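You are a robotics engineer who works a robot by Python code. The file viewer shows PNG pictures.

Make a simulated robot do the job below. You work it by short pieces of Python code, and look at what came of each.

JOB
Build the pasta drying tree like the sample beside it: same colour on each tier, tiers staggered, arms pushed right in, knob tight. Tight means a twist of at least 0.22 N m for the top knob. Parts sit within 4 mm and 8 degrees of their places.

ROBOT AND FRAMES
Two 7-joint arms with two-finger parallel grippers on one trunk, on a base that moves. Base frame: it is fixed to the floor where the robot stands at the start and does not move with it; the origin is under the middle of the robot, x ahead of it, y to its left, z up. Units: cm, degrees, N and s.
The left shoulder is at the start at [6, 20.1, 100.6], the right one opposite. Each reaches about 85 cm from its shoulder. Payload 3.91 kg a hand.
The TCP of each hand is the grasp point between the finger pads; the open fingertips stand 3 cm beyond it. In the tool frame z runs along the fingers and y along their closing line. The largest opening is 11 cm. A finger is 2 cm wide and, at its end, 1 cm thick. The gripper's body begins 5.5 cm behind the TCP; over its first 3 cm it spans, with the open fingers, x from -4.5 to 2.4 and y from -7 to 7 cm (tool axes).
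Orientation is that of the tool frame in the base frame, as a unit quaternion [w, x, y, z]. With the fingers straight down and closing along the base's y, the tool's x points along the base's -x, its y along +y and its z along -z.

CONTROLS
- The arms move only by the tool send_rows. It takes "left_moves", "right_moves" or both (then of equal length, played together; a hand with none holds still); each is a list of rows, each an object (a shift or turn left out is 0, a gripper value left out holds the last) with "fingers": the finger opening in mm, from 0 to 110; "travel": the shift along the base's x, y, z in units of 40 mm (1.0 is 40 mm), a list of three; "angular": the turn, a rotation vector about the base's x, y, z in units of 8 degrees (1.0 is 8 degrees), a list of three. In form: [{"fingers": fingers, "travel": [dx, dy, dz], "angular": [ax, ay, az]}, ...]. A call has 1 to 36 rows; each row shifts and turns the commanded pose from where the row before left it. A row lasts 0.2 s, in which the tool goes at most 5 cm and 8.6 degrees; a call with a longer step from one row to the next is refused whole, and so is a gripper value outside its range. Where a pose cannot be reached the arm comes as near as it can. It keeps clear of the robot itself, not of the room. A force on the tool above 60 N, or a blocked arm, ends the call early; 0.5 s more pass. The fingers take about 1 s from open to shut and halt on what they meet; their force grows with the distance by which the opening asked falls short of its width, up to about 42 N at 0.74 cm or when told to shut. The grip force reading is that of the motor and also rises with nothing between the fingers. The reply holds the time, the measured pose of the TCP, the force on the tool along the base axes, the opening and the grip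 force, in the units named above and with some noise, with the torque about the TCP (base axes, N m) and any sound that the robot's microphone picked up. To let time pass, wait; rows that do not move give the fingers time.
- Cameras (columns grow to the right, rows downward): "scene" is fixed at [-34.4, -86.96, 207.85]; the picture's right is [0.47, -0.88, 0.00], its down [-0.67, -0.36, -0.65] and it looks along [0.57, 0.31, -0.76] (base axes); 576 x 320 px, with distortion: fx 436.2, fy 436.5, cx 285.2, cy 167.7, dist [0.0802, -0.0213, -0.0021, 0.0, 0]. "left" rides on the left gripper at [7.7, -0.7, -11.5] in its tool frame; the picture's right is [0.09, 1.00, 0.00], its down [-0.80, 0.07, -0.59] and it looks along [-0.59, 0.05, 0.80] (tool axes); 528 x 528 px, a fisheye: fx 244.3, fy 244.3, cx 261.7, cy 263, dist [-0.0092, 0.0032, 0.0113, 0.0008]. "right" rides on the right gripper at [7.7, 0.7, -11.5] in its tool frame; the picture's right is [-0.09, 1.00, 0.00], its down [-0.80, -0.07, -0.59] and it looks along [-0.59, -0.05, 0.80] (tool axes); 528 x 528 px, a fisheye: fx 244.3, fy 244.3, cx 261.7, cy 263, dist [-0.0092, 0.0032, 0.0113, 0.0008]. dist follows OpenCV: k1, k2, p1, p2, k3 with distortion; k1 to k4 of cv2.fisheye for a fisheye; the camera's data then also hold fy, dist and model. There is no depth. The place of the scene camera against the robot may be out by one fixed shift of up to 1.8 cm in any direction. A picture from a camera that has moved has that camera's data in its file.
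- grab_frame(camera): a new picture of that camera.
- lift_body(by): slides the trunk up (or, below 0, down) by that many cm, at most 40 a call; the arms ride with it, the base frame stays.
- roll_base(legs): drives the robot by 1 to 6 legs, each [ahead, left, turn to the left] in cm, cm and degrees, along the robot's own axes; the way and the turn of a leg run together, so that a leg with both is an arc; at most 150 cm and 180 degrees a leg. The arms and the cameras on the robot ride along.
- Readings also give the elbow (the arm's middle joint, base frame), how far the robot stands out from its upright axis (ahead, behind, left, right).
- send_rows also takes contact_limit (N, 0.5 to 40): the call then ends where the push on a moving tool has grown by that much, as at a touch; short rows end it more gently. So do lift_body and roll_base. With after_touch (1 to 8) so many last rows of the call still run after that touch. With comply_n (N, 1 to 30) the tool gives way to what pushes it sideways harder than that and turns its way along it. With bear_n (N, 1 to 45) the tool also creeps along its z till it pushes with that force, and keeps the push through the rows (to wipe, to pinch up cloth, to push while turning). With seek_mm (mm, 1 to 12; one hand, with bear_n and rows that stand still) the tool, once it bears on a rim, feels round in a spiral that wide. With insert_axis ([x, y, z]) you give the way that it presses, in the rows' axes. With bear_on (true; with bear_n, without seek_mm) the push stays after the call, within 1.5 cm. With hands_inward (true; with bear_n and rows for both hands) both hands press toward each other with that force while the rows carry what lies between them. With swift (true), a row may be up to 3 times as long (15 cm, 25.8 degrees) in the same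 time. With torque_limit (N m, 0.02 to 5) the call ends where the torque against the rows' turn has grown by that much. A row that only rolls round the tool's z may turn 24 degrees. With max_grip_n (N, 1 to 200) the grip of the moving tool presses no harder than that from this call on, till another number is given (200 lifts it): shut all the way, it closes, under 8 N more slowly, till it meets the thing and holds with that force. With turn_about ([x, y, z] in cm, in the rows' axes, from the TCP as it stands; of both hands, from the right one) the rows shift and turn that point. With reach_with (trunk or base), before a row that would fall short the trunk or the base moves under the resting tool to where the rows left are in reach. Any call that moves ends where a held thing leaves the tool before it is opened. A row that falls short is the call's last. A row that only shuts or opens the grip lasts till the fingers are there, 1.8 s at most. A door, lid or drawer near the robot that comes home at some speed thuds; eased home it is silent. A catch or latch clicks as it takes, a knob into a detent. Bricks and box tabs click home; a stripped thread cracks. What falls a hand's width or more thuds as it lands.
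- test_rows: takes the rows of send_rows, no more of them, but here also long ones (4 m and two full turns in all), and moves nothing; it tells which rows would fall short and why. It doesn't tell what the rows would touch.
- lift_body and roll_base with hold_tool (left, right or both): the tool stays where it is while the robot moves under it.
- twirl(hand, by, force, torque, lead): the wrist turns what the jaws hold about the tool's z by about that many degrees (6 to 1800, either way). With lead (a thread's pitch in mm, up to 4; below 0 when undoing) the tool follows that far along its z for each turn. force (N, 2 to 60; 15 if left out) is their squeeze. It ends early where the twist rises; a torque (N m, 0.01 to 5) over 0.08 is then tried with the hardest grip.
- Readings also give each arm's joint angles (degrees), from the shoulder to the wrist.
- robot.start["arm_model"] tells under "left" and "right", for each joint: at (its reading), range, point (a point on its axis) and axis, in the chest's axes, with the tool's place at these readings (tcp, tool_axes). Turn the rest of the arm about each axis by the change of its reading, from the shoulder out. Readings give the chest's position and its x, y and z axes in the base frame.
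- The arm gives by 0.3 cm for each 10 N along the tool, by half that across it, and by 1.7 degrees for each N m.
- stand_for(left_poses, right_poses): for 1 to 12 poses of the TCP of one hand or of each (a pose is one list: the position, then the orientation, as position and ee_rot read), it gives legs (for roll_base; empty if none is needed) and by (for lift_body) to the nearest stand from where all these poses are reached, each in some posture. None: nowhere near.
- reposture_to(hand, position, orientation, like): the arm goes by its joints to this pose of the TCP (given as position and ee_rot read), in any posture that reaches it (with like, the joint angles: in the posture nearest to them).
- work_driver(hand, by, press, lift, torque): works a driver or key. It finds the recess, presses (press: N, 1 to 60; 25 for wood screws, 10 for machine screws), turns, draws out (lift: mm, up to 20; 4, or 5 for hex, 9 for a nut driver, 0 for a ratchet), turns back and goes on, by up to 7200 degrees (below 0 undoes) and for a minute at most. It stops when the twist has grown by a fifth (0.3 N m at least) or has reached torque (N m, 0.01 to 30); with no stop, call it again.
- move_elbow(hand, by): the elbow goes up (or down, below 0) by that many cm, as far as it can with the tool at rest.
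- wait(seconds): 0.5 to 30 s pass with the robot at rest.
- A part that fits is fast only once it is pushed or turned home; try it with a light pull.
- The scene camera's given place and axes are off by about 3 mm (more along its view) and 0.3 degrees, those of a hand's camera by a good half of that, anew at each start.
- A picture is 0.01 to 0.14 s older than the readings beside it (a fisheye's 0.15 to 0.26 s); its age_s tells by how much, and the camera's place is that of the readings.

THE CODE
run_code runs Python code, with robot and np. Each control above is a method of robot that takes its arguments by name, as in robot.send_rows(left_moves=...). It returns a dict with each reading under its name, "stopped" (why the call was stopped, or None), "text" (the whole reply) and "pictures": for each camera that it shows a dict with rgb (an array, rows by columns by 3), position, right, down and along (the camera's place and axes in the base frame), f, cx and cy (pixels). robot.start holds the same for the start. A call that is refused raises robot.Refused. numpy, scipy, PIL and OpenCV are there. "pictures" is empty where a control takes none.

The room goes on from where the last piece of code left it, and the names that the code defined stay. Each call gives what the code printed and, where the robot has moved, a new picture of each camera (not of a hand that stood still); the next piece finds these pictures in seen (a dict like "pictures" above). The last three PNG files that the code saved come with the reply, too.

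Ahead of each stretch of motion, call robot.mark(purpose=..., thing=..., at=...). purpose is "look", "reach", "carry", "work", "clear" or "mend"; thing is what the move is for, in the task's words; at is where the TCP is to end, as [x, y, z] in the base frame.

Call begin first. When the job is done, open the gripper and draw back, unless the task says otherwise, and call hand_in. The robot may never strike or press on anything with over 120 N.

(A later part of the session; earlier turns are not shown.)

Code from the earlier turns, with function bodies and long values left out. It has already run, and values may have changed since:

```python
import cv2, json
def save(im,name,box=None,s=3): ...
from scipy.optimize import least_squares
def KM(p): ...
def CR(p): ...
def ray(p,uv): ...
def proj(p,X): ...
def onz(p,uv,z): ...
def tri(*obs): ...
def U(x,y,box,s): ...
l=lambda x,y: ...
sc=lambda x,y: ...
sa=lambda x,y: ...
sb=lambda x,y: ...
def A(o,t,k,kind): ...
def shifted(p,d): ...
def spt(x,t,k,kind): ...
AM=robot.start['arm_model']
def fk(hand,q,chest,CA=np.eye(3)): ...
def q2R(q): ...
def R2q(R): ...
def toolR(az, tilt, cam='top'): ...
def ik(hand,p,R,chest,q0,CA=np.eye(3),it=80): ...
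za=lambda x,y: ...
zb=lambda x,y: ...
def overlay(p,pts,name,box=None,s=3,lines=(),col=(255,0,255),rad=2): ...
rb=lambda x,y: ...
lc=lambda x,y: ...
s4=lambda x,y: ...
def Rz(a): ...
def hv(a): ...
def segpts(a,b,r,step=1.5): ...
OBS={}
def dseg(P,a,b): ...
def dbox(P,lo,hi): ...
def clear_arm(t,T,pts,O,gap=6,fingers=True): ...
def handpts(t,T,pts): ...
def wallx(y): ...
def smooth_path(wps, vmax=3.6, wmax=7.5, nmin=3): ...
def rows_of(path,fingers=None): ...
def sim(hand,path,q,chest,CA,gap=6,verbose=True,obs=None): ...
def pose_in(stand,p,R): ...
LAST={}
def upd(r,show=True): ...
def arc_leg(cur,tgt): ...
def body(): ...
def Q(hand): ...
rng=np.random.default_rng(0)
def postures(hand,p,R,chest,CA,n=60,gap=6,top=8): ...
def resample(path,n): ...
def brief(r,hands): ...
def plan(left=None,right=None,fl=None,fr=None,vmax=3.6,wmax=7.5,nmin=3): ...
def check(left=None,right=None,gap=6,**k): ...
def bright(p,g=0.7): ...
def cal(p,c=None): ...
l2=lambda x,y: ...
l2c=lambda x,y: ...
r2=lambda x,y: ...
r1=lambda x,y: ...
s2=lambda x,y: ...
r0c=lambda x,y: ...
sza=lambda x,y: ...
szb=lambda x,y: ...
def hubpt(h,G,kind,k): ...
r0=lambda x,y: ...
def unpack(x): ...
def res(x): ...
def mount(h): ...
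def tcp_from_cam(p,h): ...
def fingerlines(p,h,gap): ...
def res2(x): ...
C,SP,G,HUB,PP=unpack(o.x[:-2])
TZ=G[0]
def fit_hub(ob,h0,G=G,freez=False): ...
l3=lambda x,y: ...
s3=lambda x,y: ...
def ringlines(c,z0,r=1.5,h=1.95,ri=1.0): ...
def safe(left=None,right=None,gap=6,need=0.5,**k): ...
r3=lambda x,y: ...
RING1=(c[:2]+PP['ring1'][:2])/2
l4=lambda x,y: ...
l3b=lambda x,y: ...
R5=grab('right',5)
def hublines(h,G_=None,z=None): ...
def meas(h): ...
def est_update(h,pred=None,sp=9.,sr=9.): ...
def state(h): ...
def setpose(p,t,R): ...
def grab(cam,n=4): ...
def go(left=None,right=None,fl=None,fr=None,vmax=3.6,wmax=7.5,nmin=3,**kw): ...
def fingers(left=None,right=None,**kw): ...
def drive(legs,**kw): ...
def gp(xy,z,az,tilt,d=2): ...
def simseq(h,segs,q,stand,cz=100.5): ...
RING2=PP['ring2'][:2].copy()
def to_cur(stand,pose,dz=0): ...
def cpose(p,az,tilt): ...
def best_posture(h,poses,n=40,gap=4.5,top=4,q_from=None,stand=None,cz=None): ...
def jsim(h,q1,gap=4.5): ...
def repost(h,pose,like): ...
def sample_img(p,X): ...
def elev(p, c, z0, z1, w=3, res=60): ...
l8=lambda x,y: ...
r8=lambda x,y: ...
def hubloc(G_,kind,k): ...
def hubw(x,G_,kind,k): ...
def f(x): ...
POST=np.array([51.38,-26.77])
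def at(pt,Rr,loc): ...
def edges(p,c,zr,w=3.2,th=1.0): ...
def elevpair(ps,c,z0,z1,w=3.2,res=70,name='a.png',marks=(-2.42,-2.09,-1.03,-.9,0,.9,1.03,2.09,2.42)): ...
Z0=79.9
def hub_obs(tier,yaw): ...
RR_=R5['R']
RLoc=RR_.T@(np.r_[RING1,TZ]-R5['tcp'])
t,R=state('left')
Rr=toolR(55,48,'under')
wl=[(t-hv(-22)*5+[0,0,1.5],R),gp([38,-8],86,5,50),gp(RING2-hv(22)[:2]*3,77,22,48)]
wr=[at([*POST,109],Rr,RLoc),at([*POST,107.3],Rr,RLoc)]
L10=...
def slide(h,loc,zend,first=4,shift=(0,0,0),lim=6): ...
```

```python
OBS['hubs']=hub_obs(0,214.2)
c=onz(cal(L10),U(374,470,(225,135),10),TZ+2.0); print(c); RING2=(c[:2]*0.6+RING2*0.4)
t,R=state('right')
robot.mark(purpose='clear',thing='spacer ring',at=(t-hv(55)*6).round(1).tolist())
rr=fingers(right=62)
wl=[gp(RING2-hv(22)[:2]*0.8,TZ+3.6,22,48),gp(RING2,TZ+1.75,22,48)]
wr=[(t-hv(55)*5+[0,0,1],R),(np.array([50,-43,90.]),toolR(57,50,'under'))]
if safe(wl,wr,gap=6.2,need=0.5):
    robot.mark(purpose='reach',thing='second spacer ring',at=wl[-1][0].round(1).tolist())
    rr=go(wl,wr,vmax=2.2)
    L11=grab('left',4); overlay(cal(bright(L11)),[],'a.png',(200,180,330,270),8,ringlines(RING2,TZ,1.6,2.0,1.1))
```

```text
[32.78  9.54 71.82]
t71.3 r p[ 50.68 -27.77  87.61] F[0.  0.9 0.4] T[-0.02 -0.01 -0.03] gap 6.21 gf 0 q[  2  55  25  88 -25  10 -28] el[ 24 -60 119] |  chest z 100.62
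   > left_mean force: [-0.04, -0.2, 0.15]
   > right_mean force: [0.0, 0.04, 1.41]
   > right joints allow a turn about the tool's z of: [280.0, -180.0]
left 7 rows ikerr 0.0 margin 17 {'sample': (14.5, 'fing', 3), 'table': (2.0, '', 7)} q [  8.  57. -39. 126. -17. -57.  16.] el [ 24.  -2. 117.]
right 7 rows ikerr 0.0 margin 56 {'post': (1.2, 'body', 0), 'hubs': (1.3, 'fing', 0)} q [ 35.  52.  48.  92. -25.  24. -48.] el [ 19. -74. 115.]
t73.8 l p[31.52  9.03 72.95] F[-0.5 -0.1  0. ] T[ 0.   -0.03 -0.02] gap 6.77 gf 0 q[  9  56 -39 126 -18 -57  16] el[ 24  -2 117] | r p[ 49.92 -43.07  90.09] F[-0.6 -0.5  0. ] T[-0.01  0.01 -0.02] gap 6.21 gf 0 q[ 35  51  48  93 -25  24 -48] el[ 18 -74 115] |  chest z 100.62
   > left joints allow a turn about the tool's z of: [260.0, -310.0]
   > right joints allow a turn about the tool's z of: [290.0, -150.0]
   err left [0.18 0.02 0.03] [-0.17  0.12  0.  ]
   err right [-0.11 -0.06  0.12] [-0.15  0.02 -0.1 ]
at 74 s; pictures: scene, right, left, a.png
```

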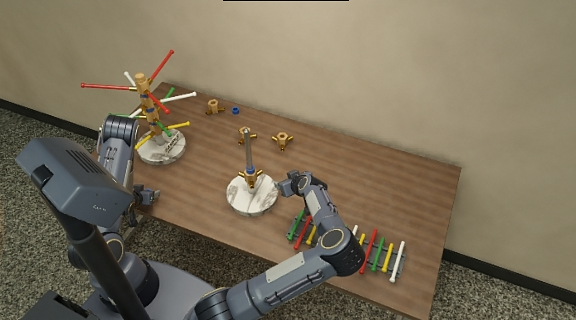

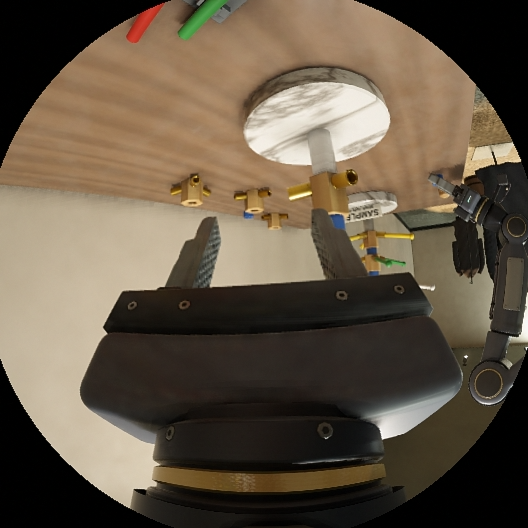

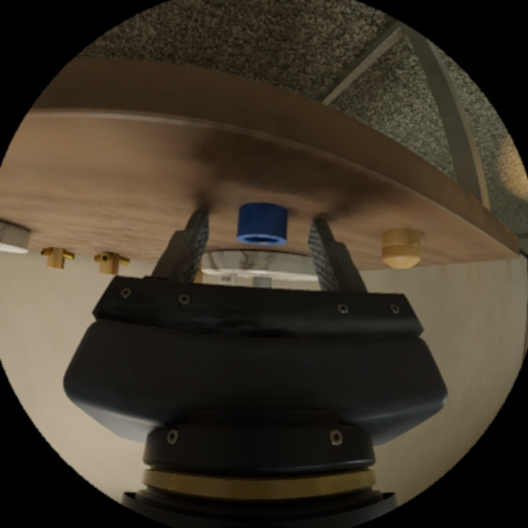

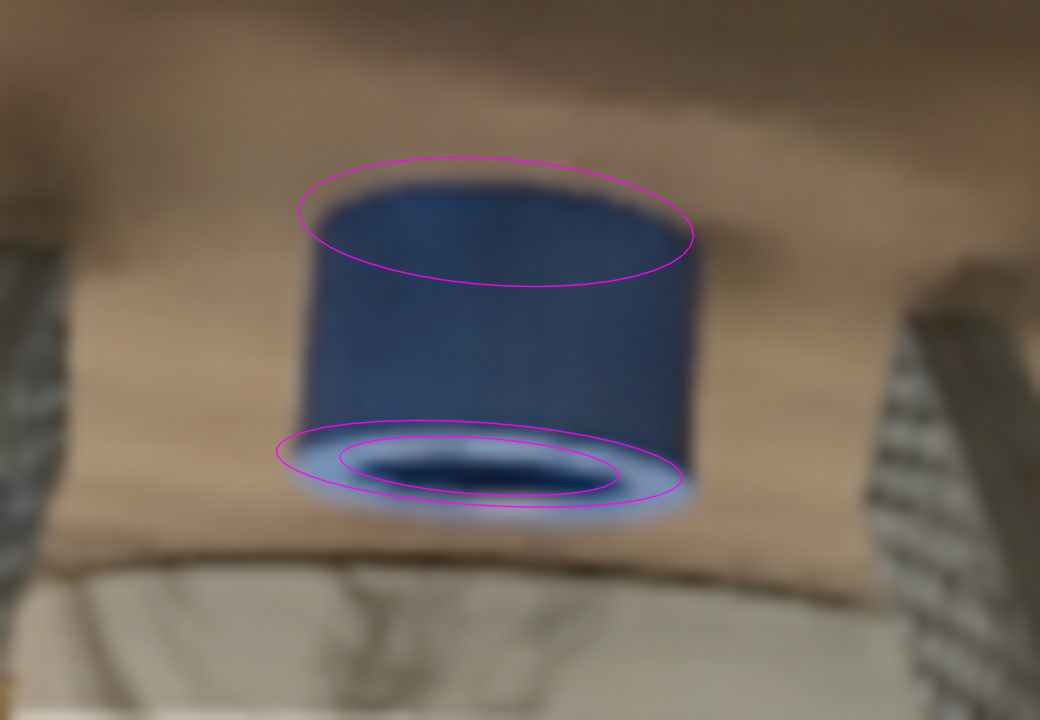

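```python
X,e=tri((cal(L10),U(374,470,(225,135),10)),(cal(L11),U(494,479,(200,180),8))); print(X,e)
rr=fingers(left=0,max_grip_n=25)
L12=grab('left',4); t,R=state('left')
RLocL=R.T@(X-[0,0,2]-t); print(RLocL); RLocL[1]=0
stand=(8,-33,0); cur=tuple(LAST['robot x, y, heading'])
wait_pose=gp(POST-hv(-72)[:2]*11+[-2,0],112,-72,48)
cl=to_cur(stand,wait_pose); print(cl[0])
wl=[(t+[0,0,6],R),(np.array([33,0,98.]),toolR(-10,48,'under')),cl]
chest,CA=body()
q1=simseq('left',[('carry',wl)],Q('left'),cur)
simseq('left',[('top',[gp(POST,110,-72,48)]),('slide',[gp(POST,93.6,-72,48)]),('c',[gp(POST-hv(-72)[:2]*7,96,-72,48),gp([68,-12],86,0,42),gp(HUB['c'],73.8,31,42)])],q1,stand)
simseq('right',[('d',[gp(HUB['d'][:2]-hv(58)[:2]*5,80,58,50),gp(HUB['d'],73.8,58,50)]),('top',[gp(HUB['d'][:2]-hv(58)[:2]*3,82,58,50),gp([62,-36],113,95,50),gp(POST,113,124,50)]),('slide',[gp(POST,91,124,50)])],Q('right'),stand)
simseq('right',[('d',[gp(HUB['d'][:2]-hv(58)[:2]*5,80,58,50),gp(HUB['d'],73.8,58,50)]),('top',[gp(HUB['d'][:2]-hv(58)[:2]*3,82,58,50),gp([60,-36],113,25,50),gp(POST,113,4,50)]),('slide',[gp(POST,91,4,50)])],Q('right'),stand)
```

```text
[32.46  9.46 71.97] [0.05, 0.05]
t75.8 l p[31.54  9.03 72.98] F[-0.1 -0.1  0.3] T[ 0.   -0.02 -0.01] gap 3.02 gf 24 q[  9  56 -39 126 -17 -57  16] el[ 24  -2 117] |  chest z 100.62
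   > left_mean force: [0.0, 0.08, 0.0]
   > right_mean force: [0.23, -0.04, 0.01]
   > left joints allow a turn about the tool's z of: [260.0, -310.0]
[1.5  0.1  2.77]
[ 27.91 -14.44 113.34]
   carry 18 e0.0 mg (10, 5) jump 35 {'sample': (9.5, 'body'), 'post': (21.0, 'fing'), 'hubs': (27.0, 'fing')} [ -14   -7  -17  105 -154  -71   96]
   top 6 e0.0 mg (10, 5) jump 4 {'sample': (6.9, 'cam'), 'post': (2.1, 'fing'), 'hubs': (23.5, 'fing')} [ -21    6  -10  103 -151  -56  103]
   slide 7 e0.0 mg (13, 5) jump 8 {'sample': (6.9, 'fore'), 'post': (0.9, 'fing'), 'hubs': (7.3, 'fing')} [  -9   20   -8  118 -129  -38   66]
   c 19 e0.0 mg (29, 5) jump 22 {'sample': (1.7, 'fore'), 'post': (-1.3, 'fore'), 'hubs': (6.1, 'cam')} [-26  77 -49  76 -19   7  66]
   d 10 e0.0 mg (25, 2) jump 8 {'sample': (32.6, 'body'), 'post': (14.8, 'fore'), 'hubs': (11.9, 'body')} [  3  93  43  36 -28  31 -54]
   top 19 e0.0 mg (24, 6) jump 6 {'sample': (26.6, 'fing'), 'post': (4.8, 'fing'), 'hubs': (12.8, 'body')} [  7  53  69  63 -13  91 -69]
   slide 9 e0.0 mg (24, 6) jump 4 {'sample': (25.5, 'fing'), 'post': (0.9, 'fing'), 'hubs': (4.8, 'fing')} [ 18  67  60  83 -23  69 -82]
   d 10 e0.0 mg (25, 2) jump 8 {'sample': (32.6, 'body'), 'post': (14.8, 'fore'), 'hubs': (11.9, 'body')} [  3  93  43  36 -28  31 -54]
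   top 19 e0.0 mg (25, 2) jump 18 {'sample': (23.7, 'body'), 'post': (4.6, 'fing'), 'hubs': (12.8, 'body')} [-62  20  -4 100 -59  57  77]
   slide 9 e0.0 mg (32, 4) jump 10 {'sample': (20.9, 'body'), 'post': (0.9, 'fing'), 'hubs': (4.8, 'fing')} [-63  42 -14 120 -97  37 132]
at 76 s; pictures: scene, left
```

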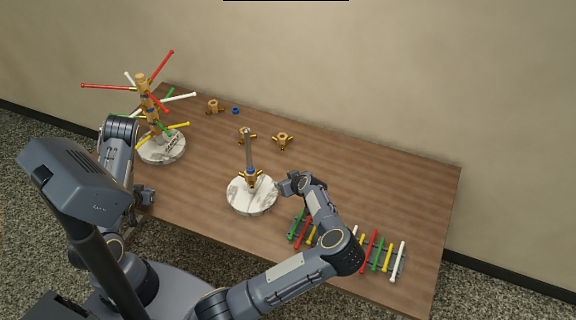

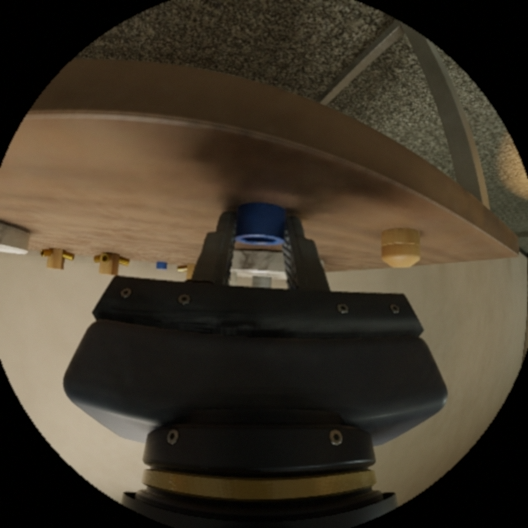

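```python
robot.mark(purpose='carry',thing='second spacer ring',at=wait_pose[0].round(1).tolist())
rr=go([(t+[0,0,3],R),(t+[1,-3,12],R)])
CA2=Rz(0); qw,e=ik('left',*wait_pose,np.array([8,-33,100.6]),[8,0,15,105,25,60,-70],CA2); print(qw,e)
jsim('left',qw,3.1)
simseq('left',[('top',[gp(POST,110,-72,48)]),('slide',[gp(POST,93.6,-72,48)]),('c',[gp(POST-hv(-72)[:2]*7,96,-72,48),gp([68,-10],86,-10,42),gp(HUB['c'],73.8,31,42)])],qw,stand)
```

```text
t77.4 l p[32.34  6.18 84.84] F[-0.2  0.9  0.2] T[-0.01  0.03 -0.02] gap 3.02 gf 24 q[-11  31 -47 134 -16 -36  11] el[ 13  -5 129] |  chest z 100.73
   > left joints allow a turn about the tool's z of: [280.0, -320.0]
   err left [-0.16  0.16 -0.1 ] [0.15 0.08 0.06]
[ 14.38  -6.62   7.96 104.84  29.6   72.45 -87.73] 0.0007042847419170954
{'sample': (7.3, 'body'), 'post': (20.6, 'fing'), 'hubs': (23.6, 'fing')}
[[32, 6, 85, 48], [33, 6, 85, 41], [34, 4, 86, 34], [34, 1, 89, 29], [34, -2, 93, 29], [34, -6, 99, 34], [32, -10, 106, 41], [28, -14, 113, 48]]
   top 6 e0.0 mg (43, 6) jump 5 {'sample': (6.8, 'cam'), 'post': (2.1, 'fing'), 'hubs': (23.5, 'fing')} [  5   6  18 103  25  54 -74]
   slide 7 e0.0 mg (34, 4) jump 6 {'sample': (6.7, 'fore'), 'post': (0.9, 'fing'), 'hubs': (7.3, 'fing')} [  14   21   19  118   37   31 -102]
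   c 18 e0.0 mg (33, 4) jump 7 {'sample': (0.3, 'fore'), 'post': (0.9, 'fing'), 'hubs': (7.0, 'cam')} [  1  66   0  76  81 -35 -71]
at 77 s; pictures: scene, left
```

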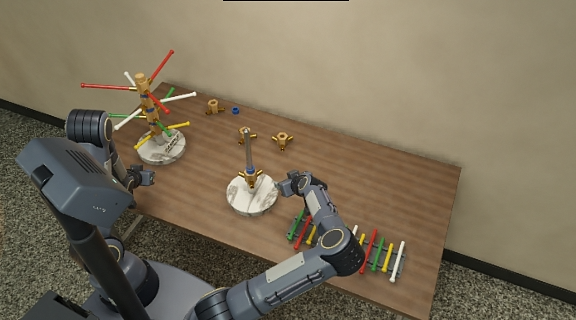

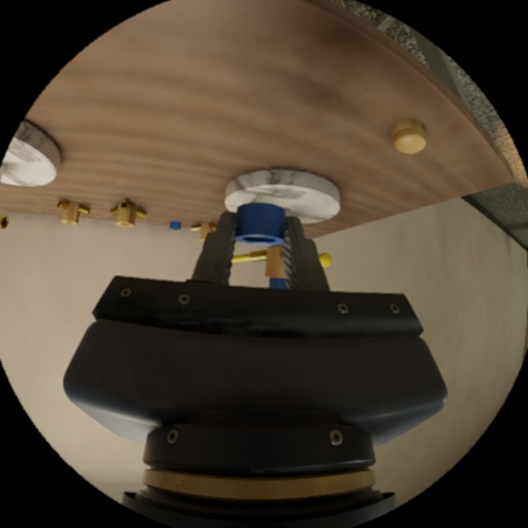

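```python
rr=repost('left',cl,qw)
robot.mark(purpose='reach',thing='second hub',at=gp(HUB['d'],74,58,50)[0].round(1).tolist())
rr=drive([arc_leg(LAST['robot x, y, heading'],(8.5,-33,0))])
R12=grab('right',4); overlay(cal(bright(R12)),[],'a.png',(170,100,350,220),7,hublines(HUB['d']))
```

```text
Traceback (most recent call last):
  File "code48", line 2, in <module>
    rr=repost('left',cl,qw)
  File "code35", line 27, in repost
    r=robot.reposture_to(hand=h,position=[float(v) for v in pose[0]],orientation=R2q(pose[1]),like=[float(v) for v in like]); upd(r,False); brief(r,[h])
Refused: it found no way there; nothing moved
at 77 s; pictures: scene
```

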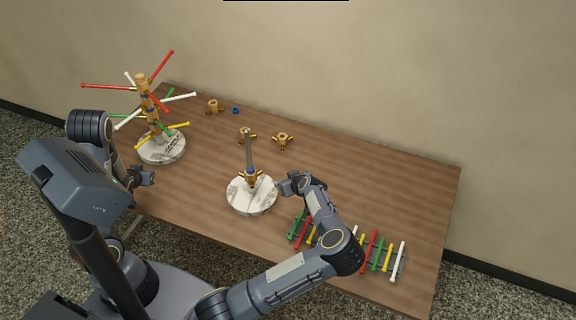

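```python
for az1,p1 in[(22,[35,1,108]),(35,[35,1,108]),(30,[36,0,112]),(45,[34,2,106])]:
    wl=[(np.array(p1,float),toolR(az1,48,'under')),cl]
    q1=simseq('left',[(str(az1),wl)],Q('left'),cur)
    print(robot.test_rows(**plan(wl)[1])['text'])
```

```text
22 22 e0.0 mg (2, 1) jump 20 {'sample': (7.8, 'fing'), 'post': (21.0, 'fing'), 'hubs': (28.0, 'body')} [-127    9 -139  105   35   76  -93]
every row is in reach
   35 23 e0.0 mg (2, 1) jump 20 {'sample': (7.0, 'fing'), 'post': (21.0, 'fing'), 'hubs': (28.0, 'body')} [-127    9 -139  105   35   76  -93]
every row is in reach
   30 24 e0.0 mg (2, 1) jump 19 {'sample': (6.9, 'fing'), 'post': (21.0, 'fing'), 'hubs': (28.0, 'body')} [-127    9 -139  105   35   76  -93]
every row is in reach
   45 24 e0.0 mg (2, 1) jump 19 {'sample': (7.4, 'fing'), 'post': (21.0, 'fing'), 'hubs': (28.0, 'body')} [-127    9 -139  105   35   76  -93]
every row is in reach
at 77 s; pictures: scene
```

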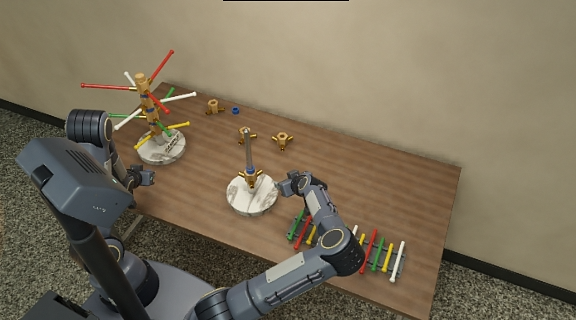

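```python
import time
_FK={}
for h_ in AM:
    m=AM[h_]; A_=np.array(m['axis']); A_/=np.linalg.norm(A_,axis=1)[:,None]
    K_=np.array([[[0,-a[2],a[1]],[a[2],0,-a[0]],[-a[1],a[0],0]] for a in A_])
    _FK[h_]=(np.array(m['point']),A_,K_,K_@K_,np.array(m['at']),np.array(m['tcp']),np.array(m['tool_axes']).T,np.array(m['range']))
def fk(hand,q,chest,CA=np.eye(3)):
    P,A_,K,K2,at_,tcp,T0,_=_FK[hand]; th=np.radians(np.asarray(q)-at_)
    Ri=np.eye(3)+np.sin(th)[:,None,None]*K+(1-np.cos(th))[:,None,None]*K2
    R=CA; t=np.asarray(chest,float); pts=np.empty((7,3)); axs=np.empty((7,3))
    for i in range(7):
        pts[i]=R@P[i]+t; axs[i]=R@A_[i]; R=R@Ri[i]; t=pts[i]-R@P[i]
    return R@tcp+t,R@T0,pts,axs
def ik(hand,p,R,chest,q0,CA=np.eye(3),it=40):
    q=np.array(q0,float); rg=_FK[hand][7]
    for _ in range(it):
        t,T,pts,ax=fk(hand,q,chest,CA)
        e=np.concatenate([p-t,20*cv2.Rodrigues(R@T.T)[0].ravel()])
        if e@e<0.0004: break
        D=t-pts; J=np.vstack([ax[:,1]*D[:,2]-ax[:,2]*D[:,1],ax[:,2]*D[:,0]-ax[:,0]*D[:,2],ax[:,0]*D[:,1]-ax[:,1]*D[:,0],20*ax.T])
        dq=np.degrees(J.T@np.linalg.solve(J@J.T+4*np.eye(6),e)); dq*=min(1,15/max(np.abs(dq).max(),1e-9))
        q=np.clip(q+dq,rg[:,0]+2,rg[:,1]-2)
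    return q,np.linalg.norm(e)
def evalpath(h,q,segs,O,gap=5,held=None):
    # segs: (wps,stand(chest,CA),strict)
    rg=_FK[h][7]; mg=999;jump=0;cl=99;n=0;emax=0;trav=0
    for w,(chest,CA),strict in segs:
        path=smooth_path([fk(h,q,chest,CA)[:2]]+w); n+=len(path)-1
        for i,(pp,R) in enumerate(path[1:]):
            q2,e=ik(h,pp,R,chest,q,CA,15); jump=max(jump,np.abs(q2-q).max()); trav+=np.abs(q2-q).sum(); q=q2; emax=max(emax,e)
            if e>1.5: return 1e3,None
            mg=min(mg,np.minimum(q-rg[:,0],rg[:,1]-q).min())
            if strict and i%2==0:
                t,T,pts,ax=fk(h,q,chest,CA); cl=min(cl,clear_arm(t,T,pts,O,gap)[0])
                if held is not None: cl=min(cl,(np.linalg.norm(O[:,:3]-t-T@held[0],axis=1)-O[:,3]-held[1]).min())
    return n*0.5+trav*0.015+1.0*max(0,28-mg)+1.0*max(0,jump-10)+8*max(0,3.0-cl)+20*emax,dict(n=n,mg=round(mg),jump=round(jump),cl=round(cl,1),q=np.round(q).astype(int))
def stand_of(s,cz=100.6): return np.array([s[0],s[1],cz]),Rz(s[2])
def search(f,x0,sig,tmax=25):
    x=np.array(x0,float); sig=np.array(sig,float); best,info=f(x); t0=time.time(); k=0
    while time.time()-t0<tmax:
        s=1 if (time.time()-t0<tmax*.4) else .4
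        y=x+s*sig*rng.standard_normal(len(x))*(rng.random(len(x))<.7); c,i=f(y); k+=1
        if c<best: best,x,info=c,y,i
    print(k,'tries cost %.1f'%best,x.round(1),info); return x
def allobs(): return np.vstack(list(OBS.values()))
O_=allobs(); B0=body(); stand=(8.5,-33,0); B1=stand_of(stand)
def mk(x):
    wp=gp(POST+x[4:6],x[6],x[7],48); return [(x[:3],toolR(x[3],48,'under')),to_cur(stand,wp)],wp
def f(x):
    if x[6]<110.5 or np.linalg.norm(x[4:6])<11: return 1e3,None
    return evalpath('left',Q('left'),[(mk(x)[0],B0,True),([mk(x)[1]],B1,True),([gp(POST,110,x[8],48),gp(POST,93.6,x[8],48)],B1,False)],O_,3.1)
xs=search(f,[36,-5,100,0,0,12,111,-72,-75],[4,5,5,20,3,3,2,12,8],40)
```

```text
2142 tries cost 31.3 [ 44.4  -1.6 102.5   3.2   6.8  11.7 111.5 -30.7 -71. ] {'n': 28, 'mg': 18, 'jump': 10, 'cl': 3.4, 'q': array([ -14,   20,  -14,  120,   55,   38, -116])}
at 77 s; pictures: none, as the robot has not moved
```

```python
for x in([41,-5,99,3,7,11,111.5,-31,-71],[40,-6,97,0,8,11,111.5,-25,-71],[41,-6,100,8,9,10,111.5,-30,-71]):
    print(f(np.array(x,float)))
```

```text
(np.float64(32.076057142991296), {'n': 28, 'mg': 18, 'jump': 10, 'cl': 6.7, 'q': array([ -32,   23,  -36,  120,   63,   45, -122])})
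(np.float64(33.38458062762022), {'n': 29, 'mg': 18, 'jump': 11, 'cl': 7.0, 'q': array([ -29,   22,  -32,  120,   62,   43, -121])})
(np.float64(33.37993627514534), {'n': 29, 'mg': 18, 'jump': 10, 'cl': 7.3, 'q': array([ -36,   24,  -40,  120,   65,   46, -124])})
at 77 s; pictures: none, as the robot has not moved
```

```python
x=np.array([41,-5,99,3,7,11,111.5,-31,-71.]); wl=mk(x)[0]
if safe(wl,gap=3.1,need=2):
    robot.mark(purpose='carry',thing='second spacer ring',at=mk(x)[1][0].round(1).tolist())
    rr=go(wl)
    robot.mark(purpose='reach',thing='second hub',at=gp(HUB['d'],74,58,50)[0].round(1).tolist())
    rr=drive([arc_leg(LAST['robot x, y, heading'],stand)])
    R12=grab('right',4); overlay(cal(bright(R12)),[],'a.png',(170,100,350,220),7,hublines(HUB['d']))
```

```text
left 13 rows ikerr 0.0 margin 18 {'sample': (6.7, 'body', 7), 'post': (13.4, 'fing', 11), 'table': (14.0, '', 0)} q [-50.  -1. -42. 105.   3.  35. -33.] el [ -4.  -0. 132.]
t80.4 l p[ 38.82 -14.65 112.77] F[ 0.   0.4 -0.5] T[0.03 0.01 0.  ] gap 3.02 gf 24 q[-50  -1 -42 105   4  35 -33] el[ -5   0 132] |  chest z 100.73
   > left joints allow a turn about the tool's z of: [140.0, -200.0]
   err left [-0.08 -0.17 -0.07] [-0.29 -0.26 -0.06]
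t82.3 l p[ 57.49 -15.19 112.78] F[ 0.5 -0.7  0.6] T[0.02 0.   0.02] gap 3.02 gf 24 q[-50  -1 -42 106   4  35 -33] el[ 14  -1 132] | r p[ 68.21 -43.69  90.1 ] F[ 0.6  0.3 -0.3] T[0.01 0.02 0.  ] gap 6.21 gf 0 q[ 35  51  48  93 -25  24 -48] el[ 37 -74 115] |  chest z 100.71
[8.64, -32.51, -0.1]
at 82 s; pictures: scene, right, left, a.png
```

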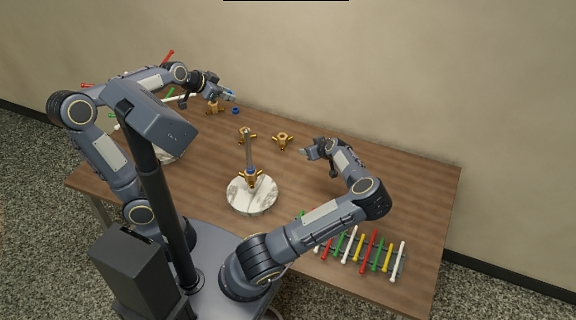

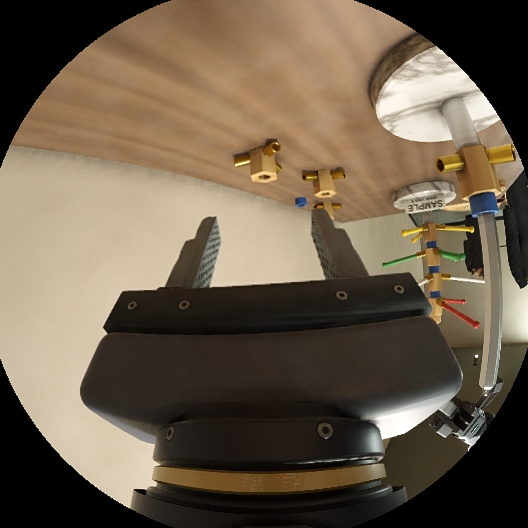

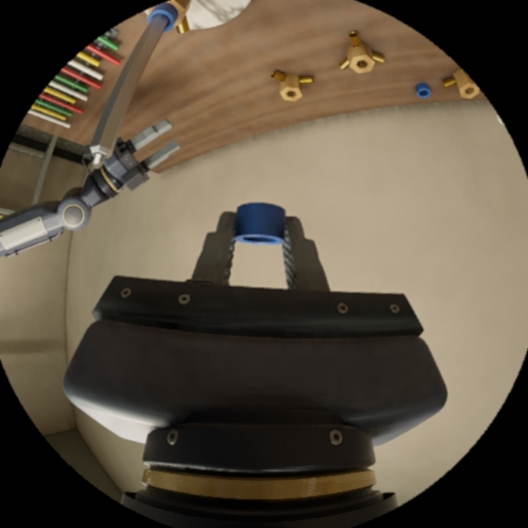

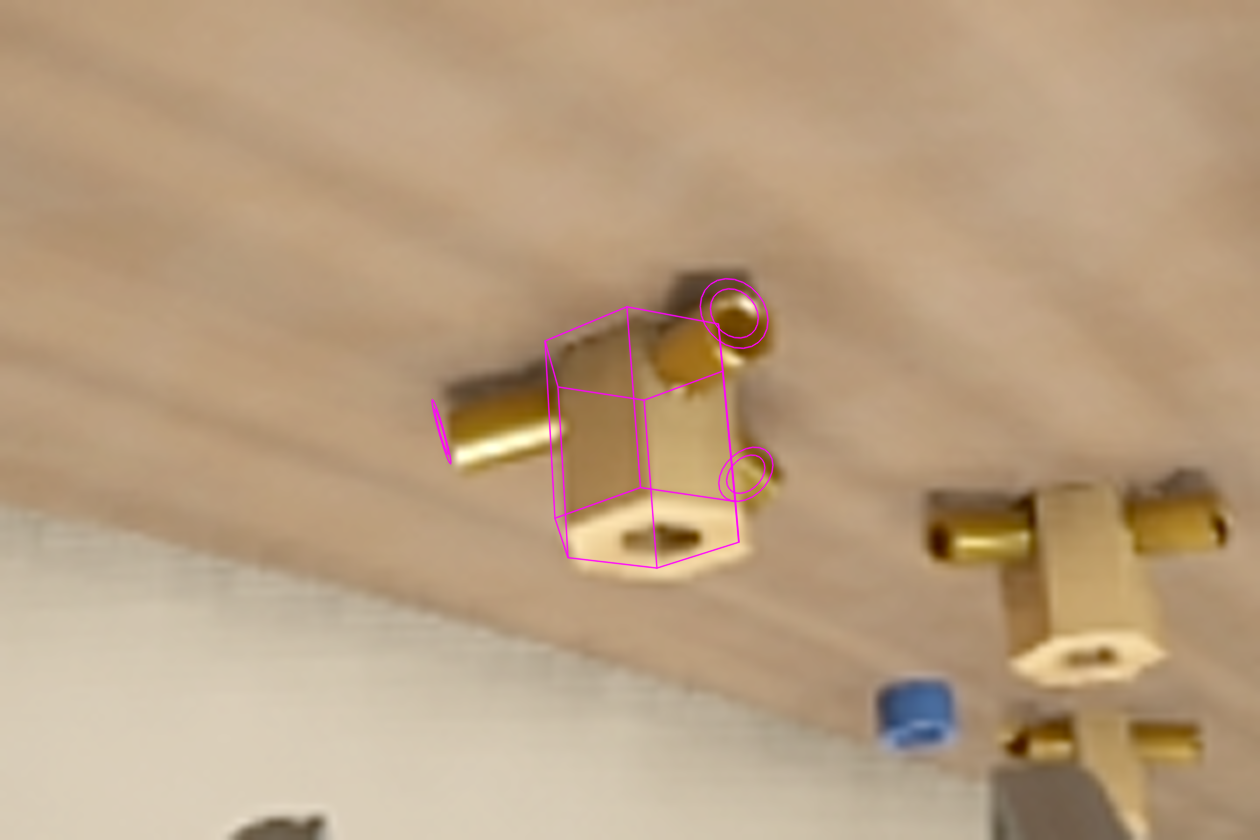

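```python
L13=grab('left',4); TZ=69.93; G=np.array([TZ,4.87,4.2,0.72,4.97])
def fit_hub(ob,h0,freez=False):
    def f(x):
        g=np.array(G)
        if freez: g[0]=x[3]
        return np.concatenate([proj(cal(p),hubpt(x[:3],g,kind,k))[0]-uv for kind,k,(p,uv) in ob])
    o=least_squares(f,list(h0)+([G[0]] if freez else []),loss='soft_l1'); print('fit',o.x,'res',o.fun); return o.x
r12=lambda x,y:(R12,U(x,y,(170,100),7))
HUB['d']=fit_hub([('m',0,r12(740,322)),('m',1,r12(451,437)),('top',0,r12(661,538)),('vt',0,r12(648,495)),('vt',1,r12(565,525)),('vt',-2,r12(750,550))],HUB['d'])
azd=HUB['d'][2]-150
wr=[gp(HUB['d'][:2]-hv(azd)[:2]*3.5,TZ+7.5,azd,50)]
if safe(None,wr): 
    rr=go(None,wr,fr=66)
    R13=grab('right',4); overlay(cal(bright(R13)),[],'a.png',(185,120,345,230),8,hublines(HUB['d']))
```

```text
fit [ 81.84 -23.63 208.61] res [ 0.16  0.1   0.33  0.46 -0.34 -0.28  0.15 -0.09 -0.06  0.   -0.25 -0.33]
right 9 rows ikerr 0.0 margin 36 {'hubs': (11.7, 'body', 6), 'table': (7.2, '', 9)} q [  9.  82.  40.  54. -29.  26. -49.] el [ 48. -59. 103.]
t84.5 r p[ 78.96 -27.87  78.64] F[-0.6 -0.8 -0.6] T[ 0.02 -0.02  0.  ] gap 6.61 gf 0 q[  9  82  40  54 -28  25 -49] el[ 48 -59 103] |  chest z 100.69
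   > right joints allow a turn about the tool's z of: [270.0, -140.0]
   err right [-0.28 -0.04 -0.15] [ 0.18  0.1  -0.25]
at 84 s; pictures: scene, right, a.png
```

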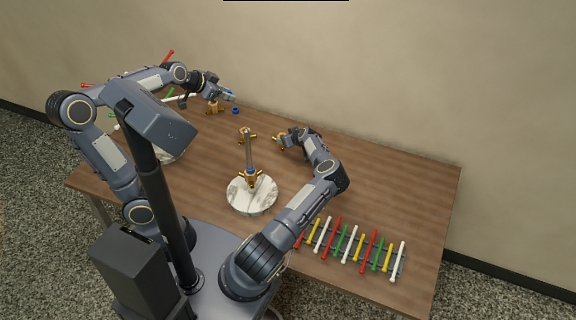

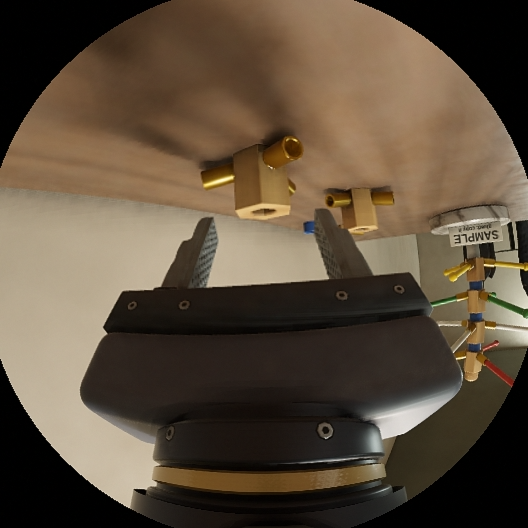

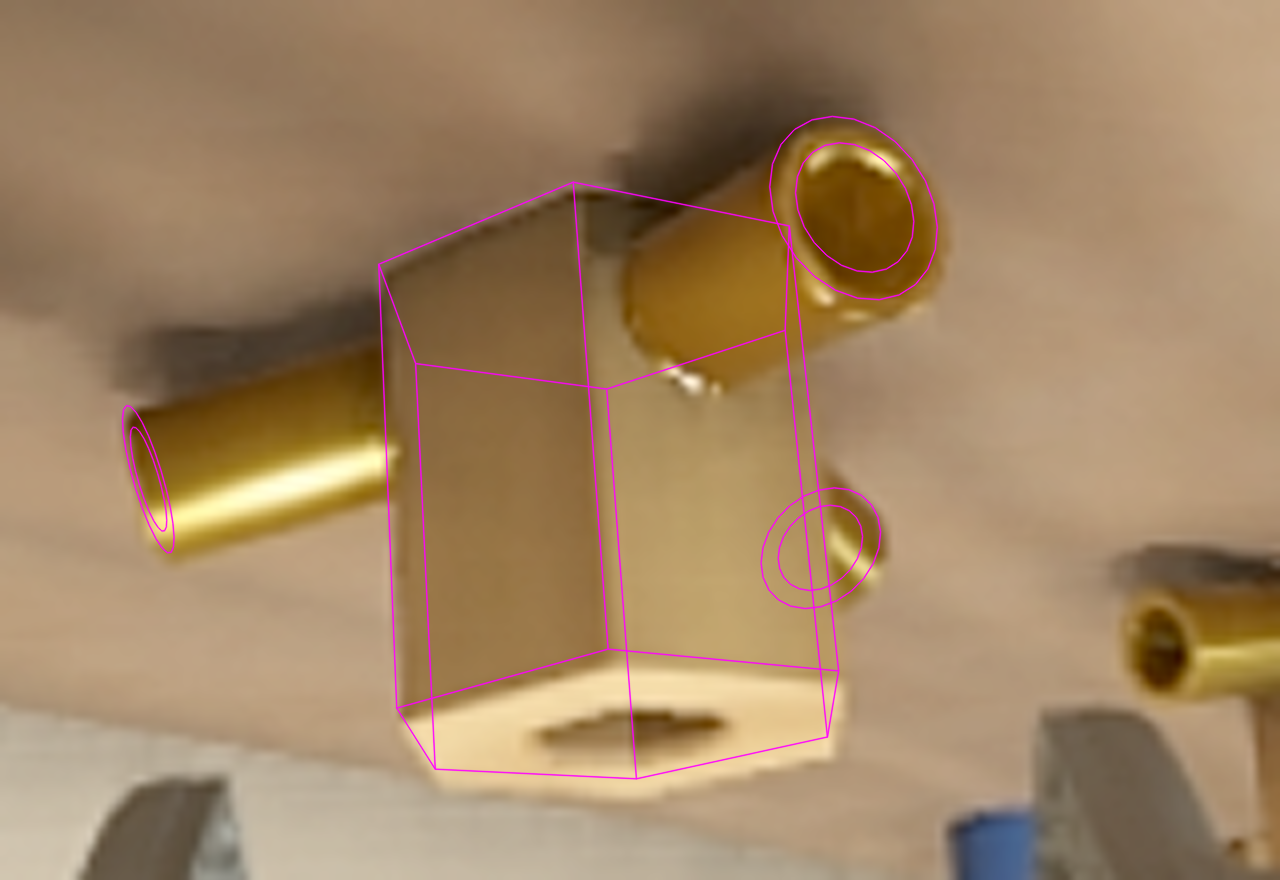

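```python
G=np.array([TZ,4.97,4.2,0.75,5.0])
r13=lambda x,y:(R13,U(x,y,(185,120),8))
hd=fit_hub([('m',0,r13(860,218)),('m',1,r13(150,485)),('vt',0,r13(613,662)),('vt',1,r13(402,720)),('vt',-1,r13(845,683)),('vt',-2,r13(832,755)),('vt',2,r13(440,785)),('vb',0,r13(580,190)),('vb',1,r13(382,270))],HUB['d'],True)
HUB['d']=hd[:3]; azd=hd[2]-150
wr=[gp(hd[:2]-hv(azd)[:2]*0.7,hd[3]+5.3,azd,50),gp(hd[:2],hd[3]+4.15,azd,50)]
rr=go(None,wr,vmax=1.8); rr=fingers(right=0,max_grip_n=25)
R14=grab('right',5); overlay(cal(bright(R14)),[],'a.png',(175,145,345,265),8,hublines(hd[:3],z=hd[3]))
```

```text
fit [ 81.86 -23.53 208.53  69.96] res [ 0.28 -0.2   0.14  0.22  0.08  0.37  0.04  0.31 -0.28  0.36 -0.15 -0.61 -0.02 -0.4  -0.28 -0.18  0.18 -0.04]
t86.0 r p[ 81.16 -24.95  75.48] F[ 0.1 -0.4  0.1] T[ 0.02  0.01 -0.01] gap 6.61 gf 0 q[  4  91  42  40 -28  30 -54] el[ 48 -55  99] |  chest z 100.69
   > right joints allow a turn about the tool's z of: [260.0, -130.0]
   err right [ 0.07 -0.12  0.05] [0.25 0.19 0.32]
t87.3 r p[ 81.19 -24.94  75.51] F[0.3 0.1 0.1] T[ 0.02 -0.04  0.04] gap 4.17 gf 23 q[  4  91  42  40 -28  30 -54] el[ 48 -55  99] |  chest z 100.69
   > left_mean force: [-0.14, 0.08, -0.15]
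   > right_mean force: [0.12, -0.14, 0.25]
   > right joints allow a turn about the tool's z of: [260.0, -130.0]
at 87 s; pictures: scene, right, a.png
```

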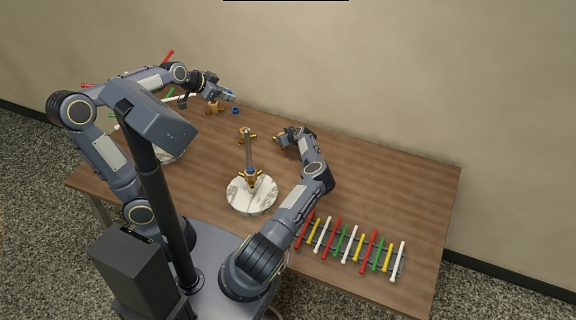

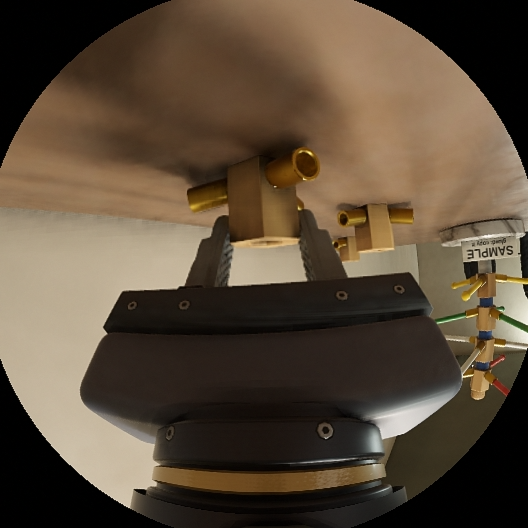

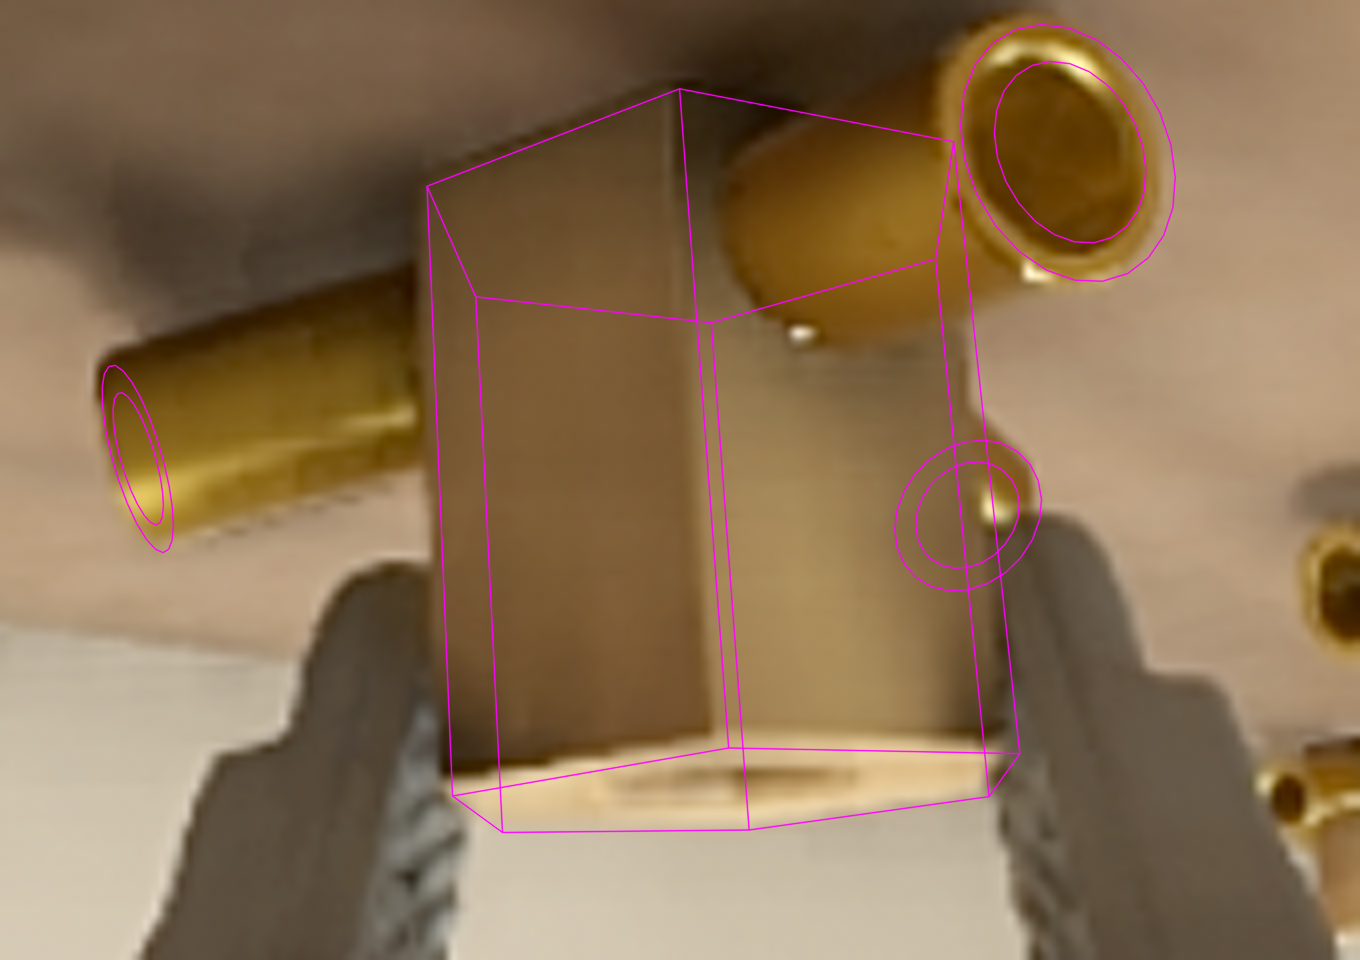

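```python
r14=lambda x,y:(R14,U(x,y,(175,145),8))
hx=fit_hub([('m',0,r14(1051,148)),('m',1,r14(131,450)),('vt',0,r14(712,735)),('vt',1,r14(442,780)),('vb',0,r14(668,84)),('vb',1,r14(416,178))],hd[:3],True)
t,R=state('right'); HR=R.T@(np.r_[hx[:2],hx[3]]-t); print(HR,R.T@(np.r_[hd[:2],hd[3]]-t),'rel yaw',hx[2]-np.degrees(np.arctan2(R[1,2],R[0,2])))
HR=(HR+R.T@(np.r_[hd[:2],hd[3]]-t))/2; HR[1]=0
Rr=Rz(124.2-np.degrees(np.arctan2(R[1,2],R[0,2])))@R
wr=[(t+[-0.5,-1,6],R),gp([66,-32],110,95,50),at([*POST+[4,-3],110.5],Rr,HR),at([*POST,110.2],Rr,HR),at([*POST,107.2],Rr,HR)]
if safe(None,wr,gap=4.2):
    robot.mark(purpose='carry',thing='second hub',at=at([*POST,87],Rr,HR)[0].round(1).tolist())
    rr=go(None,wr)
    R15=grab('right',5); L15=grab('left',5); elevpair([R15,L15],POST,101,114,5.2,60)
    for p in(R15,L15): print(edges(p,POST,(102,104),th=2),edges(p,POST,(109.7,110.2),th=2),sep='\n')
```

```text
fit [ 82.06 -23.43 208.05  69.82] res [ 0.14 -0.21 -0.04 -0.06  0.17 -0.29 -0.15  0.16 -0.23  0.13  0.09  0.37]
[ 3.17 -0.03  4.97] [3.18 0.09 4.73] rel yaw 149.26793627757613
right 20 rows ikerr 0.0 margin 18 {'post': (3.3, 'fing', 20), 'hubs': (13.1, 'body', 0), 'table': (3.9, '', 0), 'wall': (13.1, '', 0)} q [  9.  52.  68.  67. -12.  88. -71.] el [ 41. -64. 119.]
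t91.7 r p[ 52.47 -27.92 112.73] F[ 0.4  0.8 -1.5] T[ 0.    0.   -0.02] gap 4.17 gf 24 q[  8  52  68  67 -12  88 -71] el[ 41 -64 119] |  chest z 100.67
   > right joints allow a turn about the tool's z of: [270.0, -130.0]
   err right [0.12 0.25 0.01] [-0.02 -0.18 -0.16]
right az 302.9 D 15.4
left az 107.9 D 19.1
[(-2.65, 2.3), (-2.12, 2.7), (-1.33, 2.3), (-1.14, 3.1), (-1.02, 5.7), (-0.09, 5.2), (0.84, 4.9)]
[(-2.72, 9.0), (-2.57, 10.4), (-2.45, 9.9), (-2.36, 3.9), (-2.25, 8.5), (-2.19, 8.8), (-2.12, 14.0), (-2.02, 25.3), (-1.87, 2.8), (0.21, 3.1), (0.33, 8.7), (2.42, 4.9), (2.52, 16.5), (2.58, 12.0), (2.74, 4.1), (2.93, 7.3), (3.16, 18.7)]
[(0.26, 4.4), (0.91, 6.1)]
[(-2.65, 13.3), (-2.29, 4.5), (0.24, 4.2), (2.02, 5.0)]
at 92 s; pictures: scene, right, a.png
```

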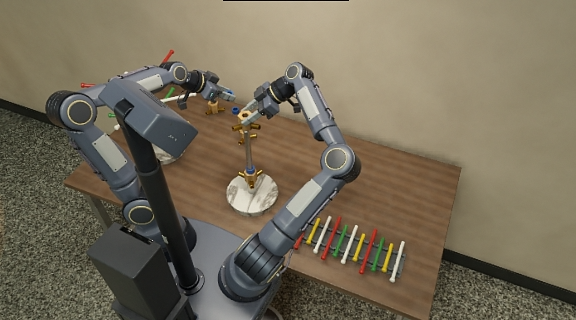

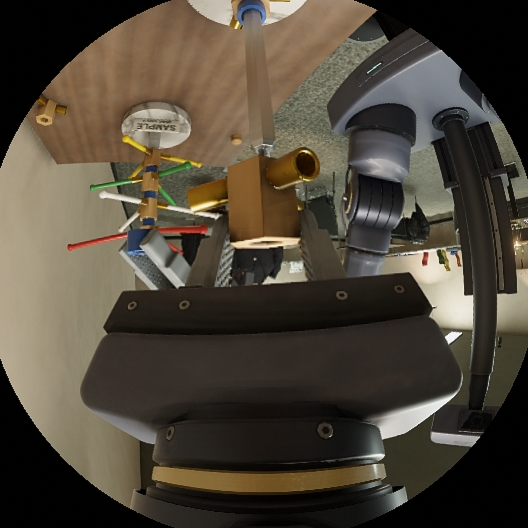

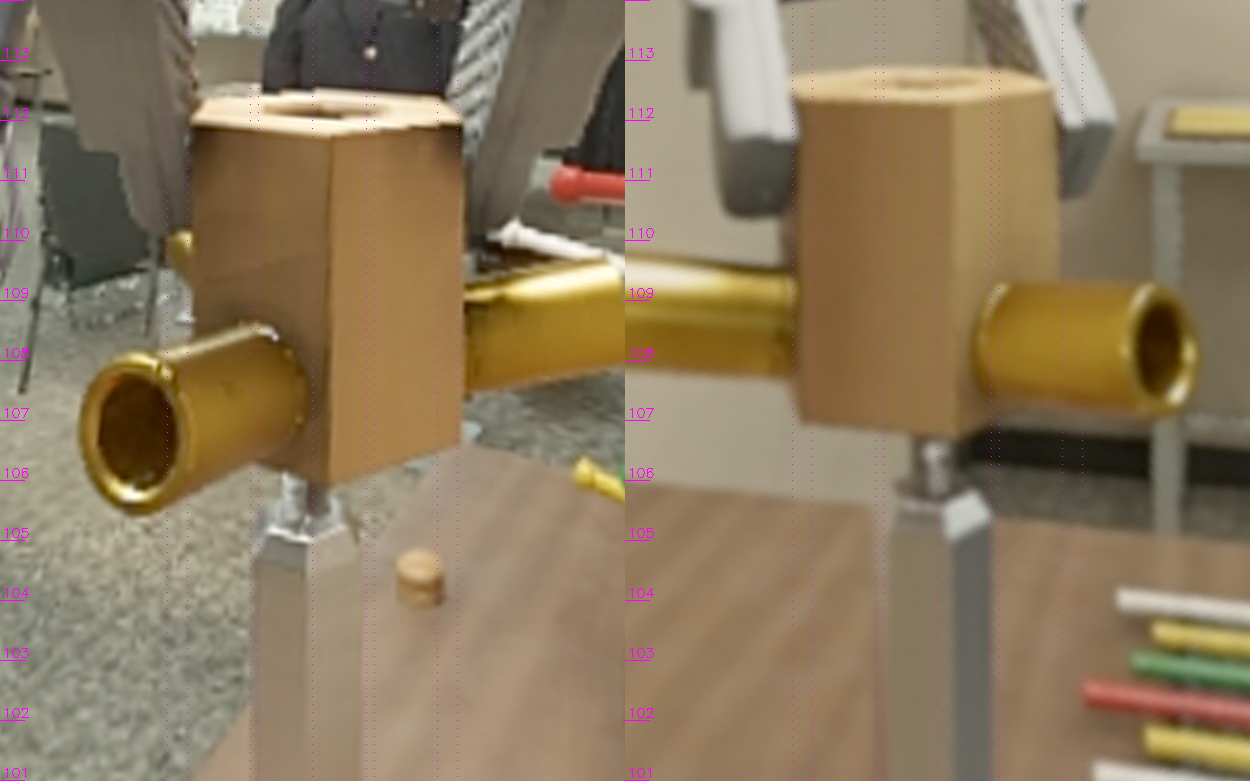

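```python
S4=grab('scene',12); elevpair([S4],POST,98,116,6,45)
print(edges(S4,POST,(99,103),th=1),edges(S4,POST,(109.0,110),th=1),edges(S4,POST,(112,112.4),th=1),sep='\n')
for p in(R15,L15): print(edges(p,POST,(101,104),th=.7),edges(p,POST,(111.0,111.6),th=1.5),edges(p,POST,(107.0,107.4),th=1.5),sep='\n')
t,R=state('right'); print(t+R@HR)
```

```text
scene az 215.2 D 105.3
[(-3.12, 1.4), (-2.48, 2.4), (-2.04, 1.4), (-1.64, 1.0), (-1.18, 1.6), (3.16, 1.2)]
[(-2.35, 1.5), (-2.25, 1.9), (-1.68, 1.9), (-1.15, 5.7), (-0.5, 2.2), (-0.36, 1.7), (-0.17, 2.4), (0.17, 1.7), (0.51, 1.1), (0.87, 1.1), (1.12, 1.4), (1.16, 1.5), (1.46, 1.3), (2.18, 1.4), (2.24, 1.3)]
[(-2.52, 1.1), (-2.14, 7.3), (-2.08, 7.3), (-2.02, 7.4), (-1.98, 7.4), (-1.92, 7.3), (-1.36, 1.1), (-1.31, 1.1), (-1.26, 1.0), (-1.14, 1.4), (-0.89, 7.0), (-0.6, 14.1), (-0.09, 5.4), (-0.04, 5.6), (0.69, 1.5), (1.06, 7.8), (1.12, 8.1), (1.17, 8.4), (1.23, 8.8), (1.28, 9.0), (1.32, 8.9), (1.65, 2.5), (1.86, 1.2), (2.82, 1.0), (2.94, 2.2), (3.04, 1.8), (3.19, 2.1)]
[(-3.08, 1.0), (-2.91, 1.1), (-2.62, 2.1), (-2.37, 1.6), (-2.24, 1.4), (-2.12, 3.0), (-2.01, 1.4), (-1.91, 1.0), (-1.62, 1.5), (-1.42, 0.9), (-1.34, 1.4), (-1.14, 2.4), (-1.02, 5.7), (-0.88, 1.2), (-0.1, 4.0), (0.06, 0.8), (0.84, 5.1), (1.64, 0.7), (2.15, 0.7)]
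[(-3.07, 2.3), (-2.71, 1.7), (-2.62, 2.0), (-2.5, 2.7), (-2.1, 6.7), (-1.61, 2.7), (-1.46, 2.2), (0.26, 6.2), (0.35, 9.3), (1.21, 1.5), (2.0, 3.2), (2.14, 2.5), (2.25, 2.0), (2.42, 2.9), (2.48, 8.1), (2.56, 4.5), (2.68, 6.5), (2.75, 5.1), (2.84, 2.3)]
[(-2.69, 1.8), (-2.34, 12.1), (-2.22, 7.2), (-2.16, 7.0), (-2.11, 5.4), (-2.0, 3.8), (-0.84, 1.6), (-0.5, 1.5), (-0.44, 1.6), (-0.36, 3.3), (-0.28, 3.3), (-0.16, 6.1), (-0.05, 3.1), (0.02, 2.1), (0.32, 16.4), (0.42, 4.0), (2.51, 6.3), (2.66, 4.5), (2.93, 2.3), (3.08, 4.2)]
[(-1.09, 2.0), (-0.92, 1.0), (0.27, 4.2), (0.91, 5.5), (2.61, 1.4)]
[(-2.45, 3.7), (-2.3, 7.6), (0.27, 5.7), (2.0, 11.9), (2.15, 2.1), (2.44, 2.5), (2.73, 2.8), (3.13, 1.8)]
[(-2.33, 9.6), (0.31, 5.3), (0.61, 1.9), (1.14, 1.5)]
[ 51.51 -26.55 107.21]
at 92 s; pictures: a.png
```

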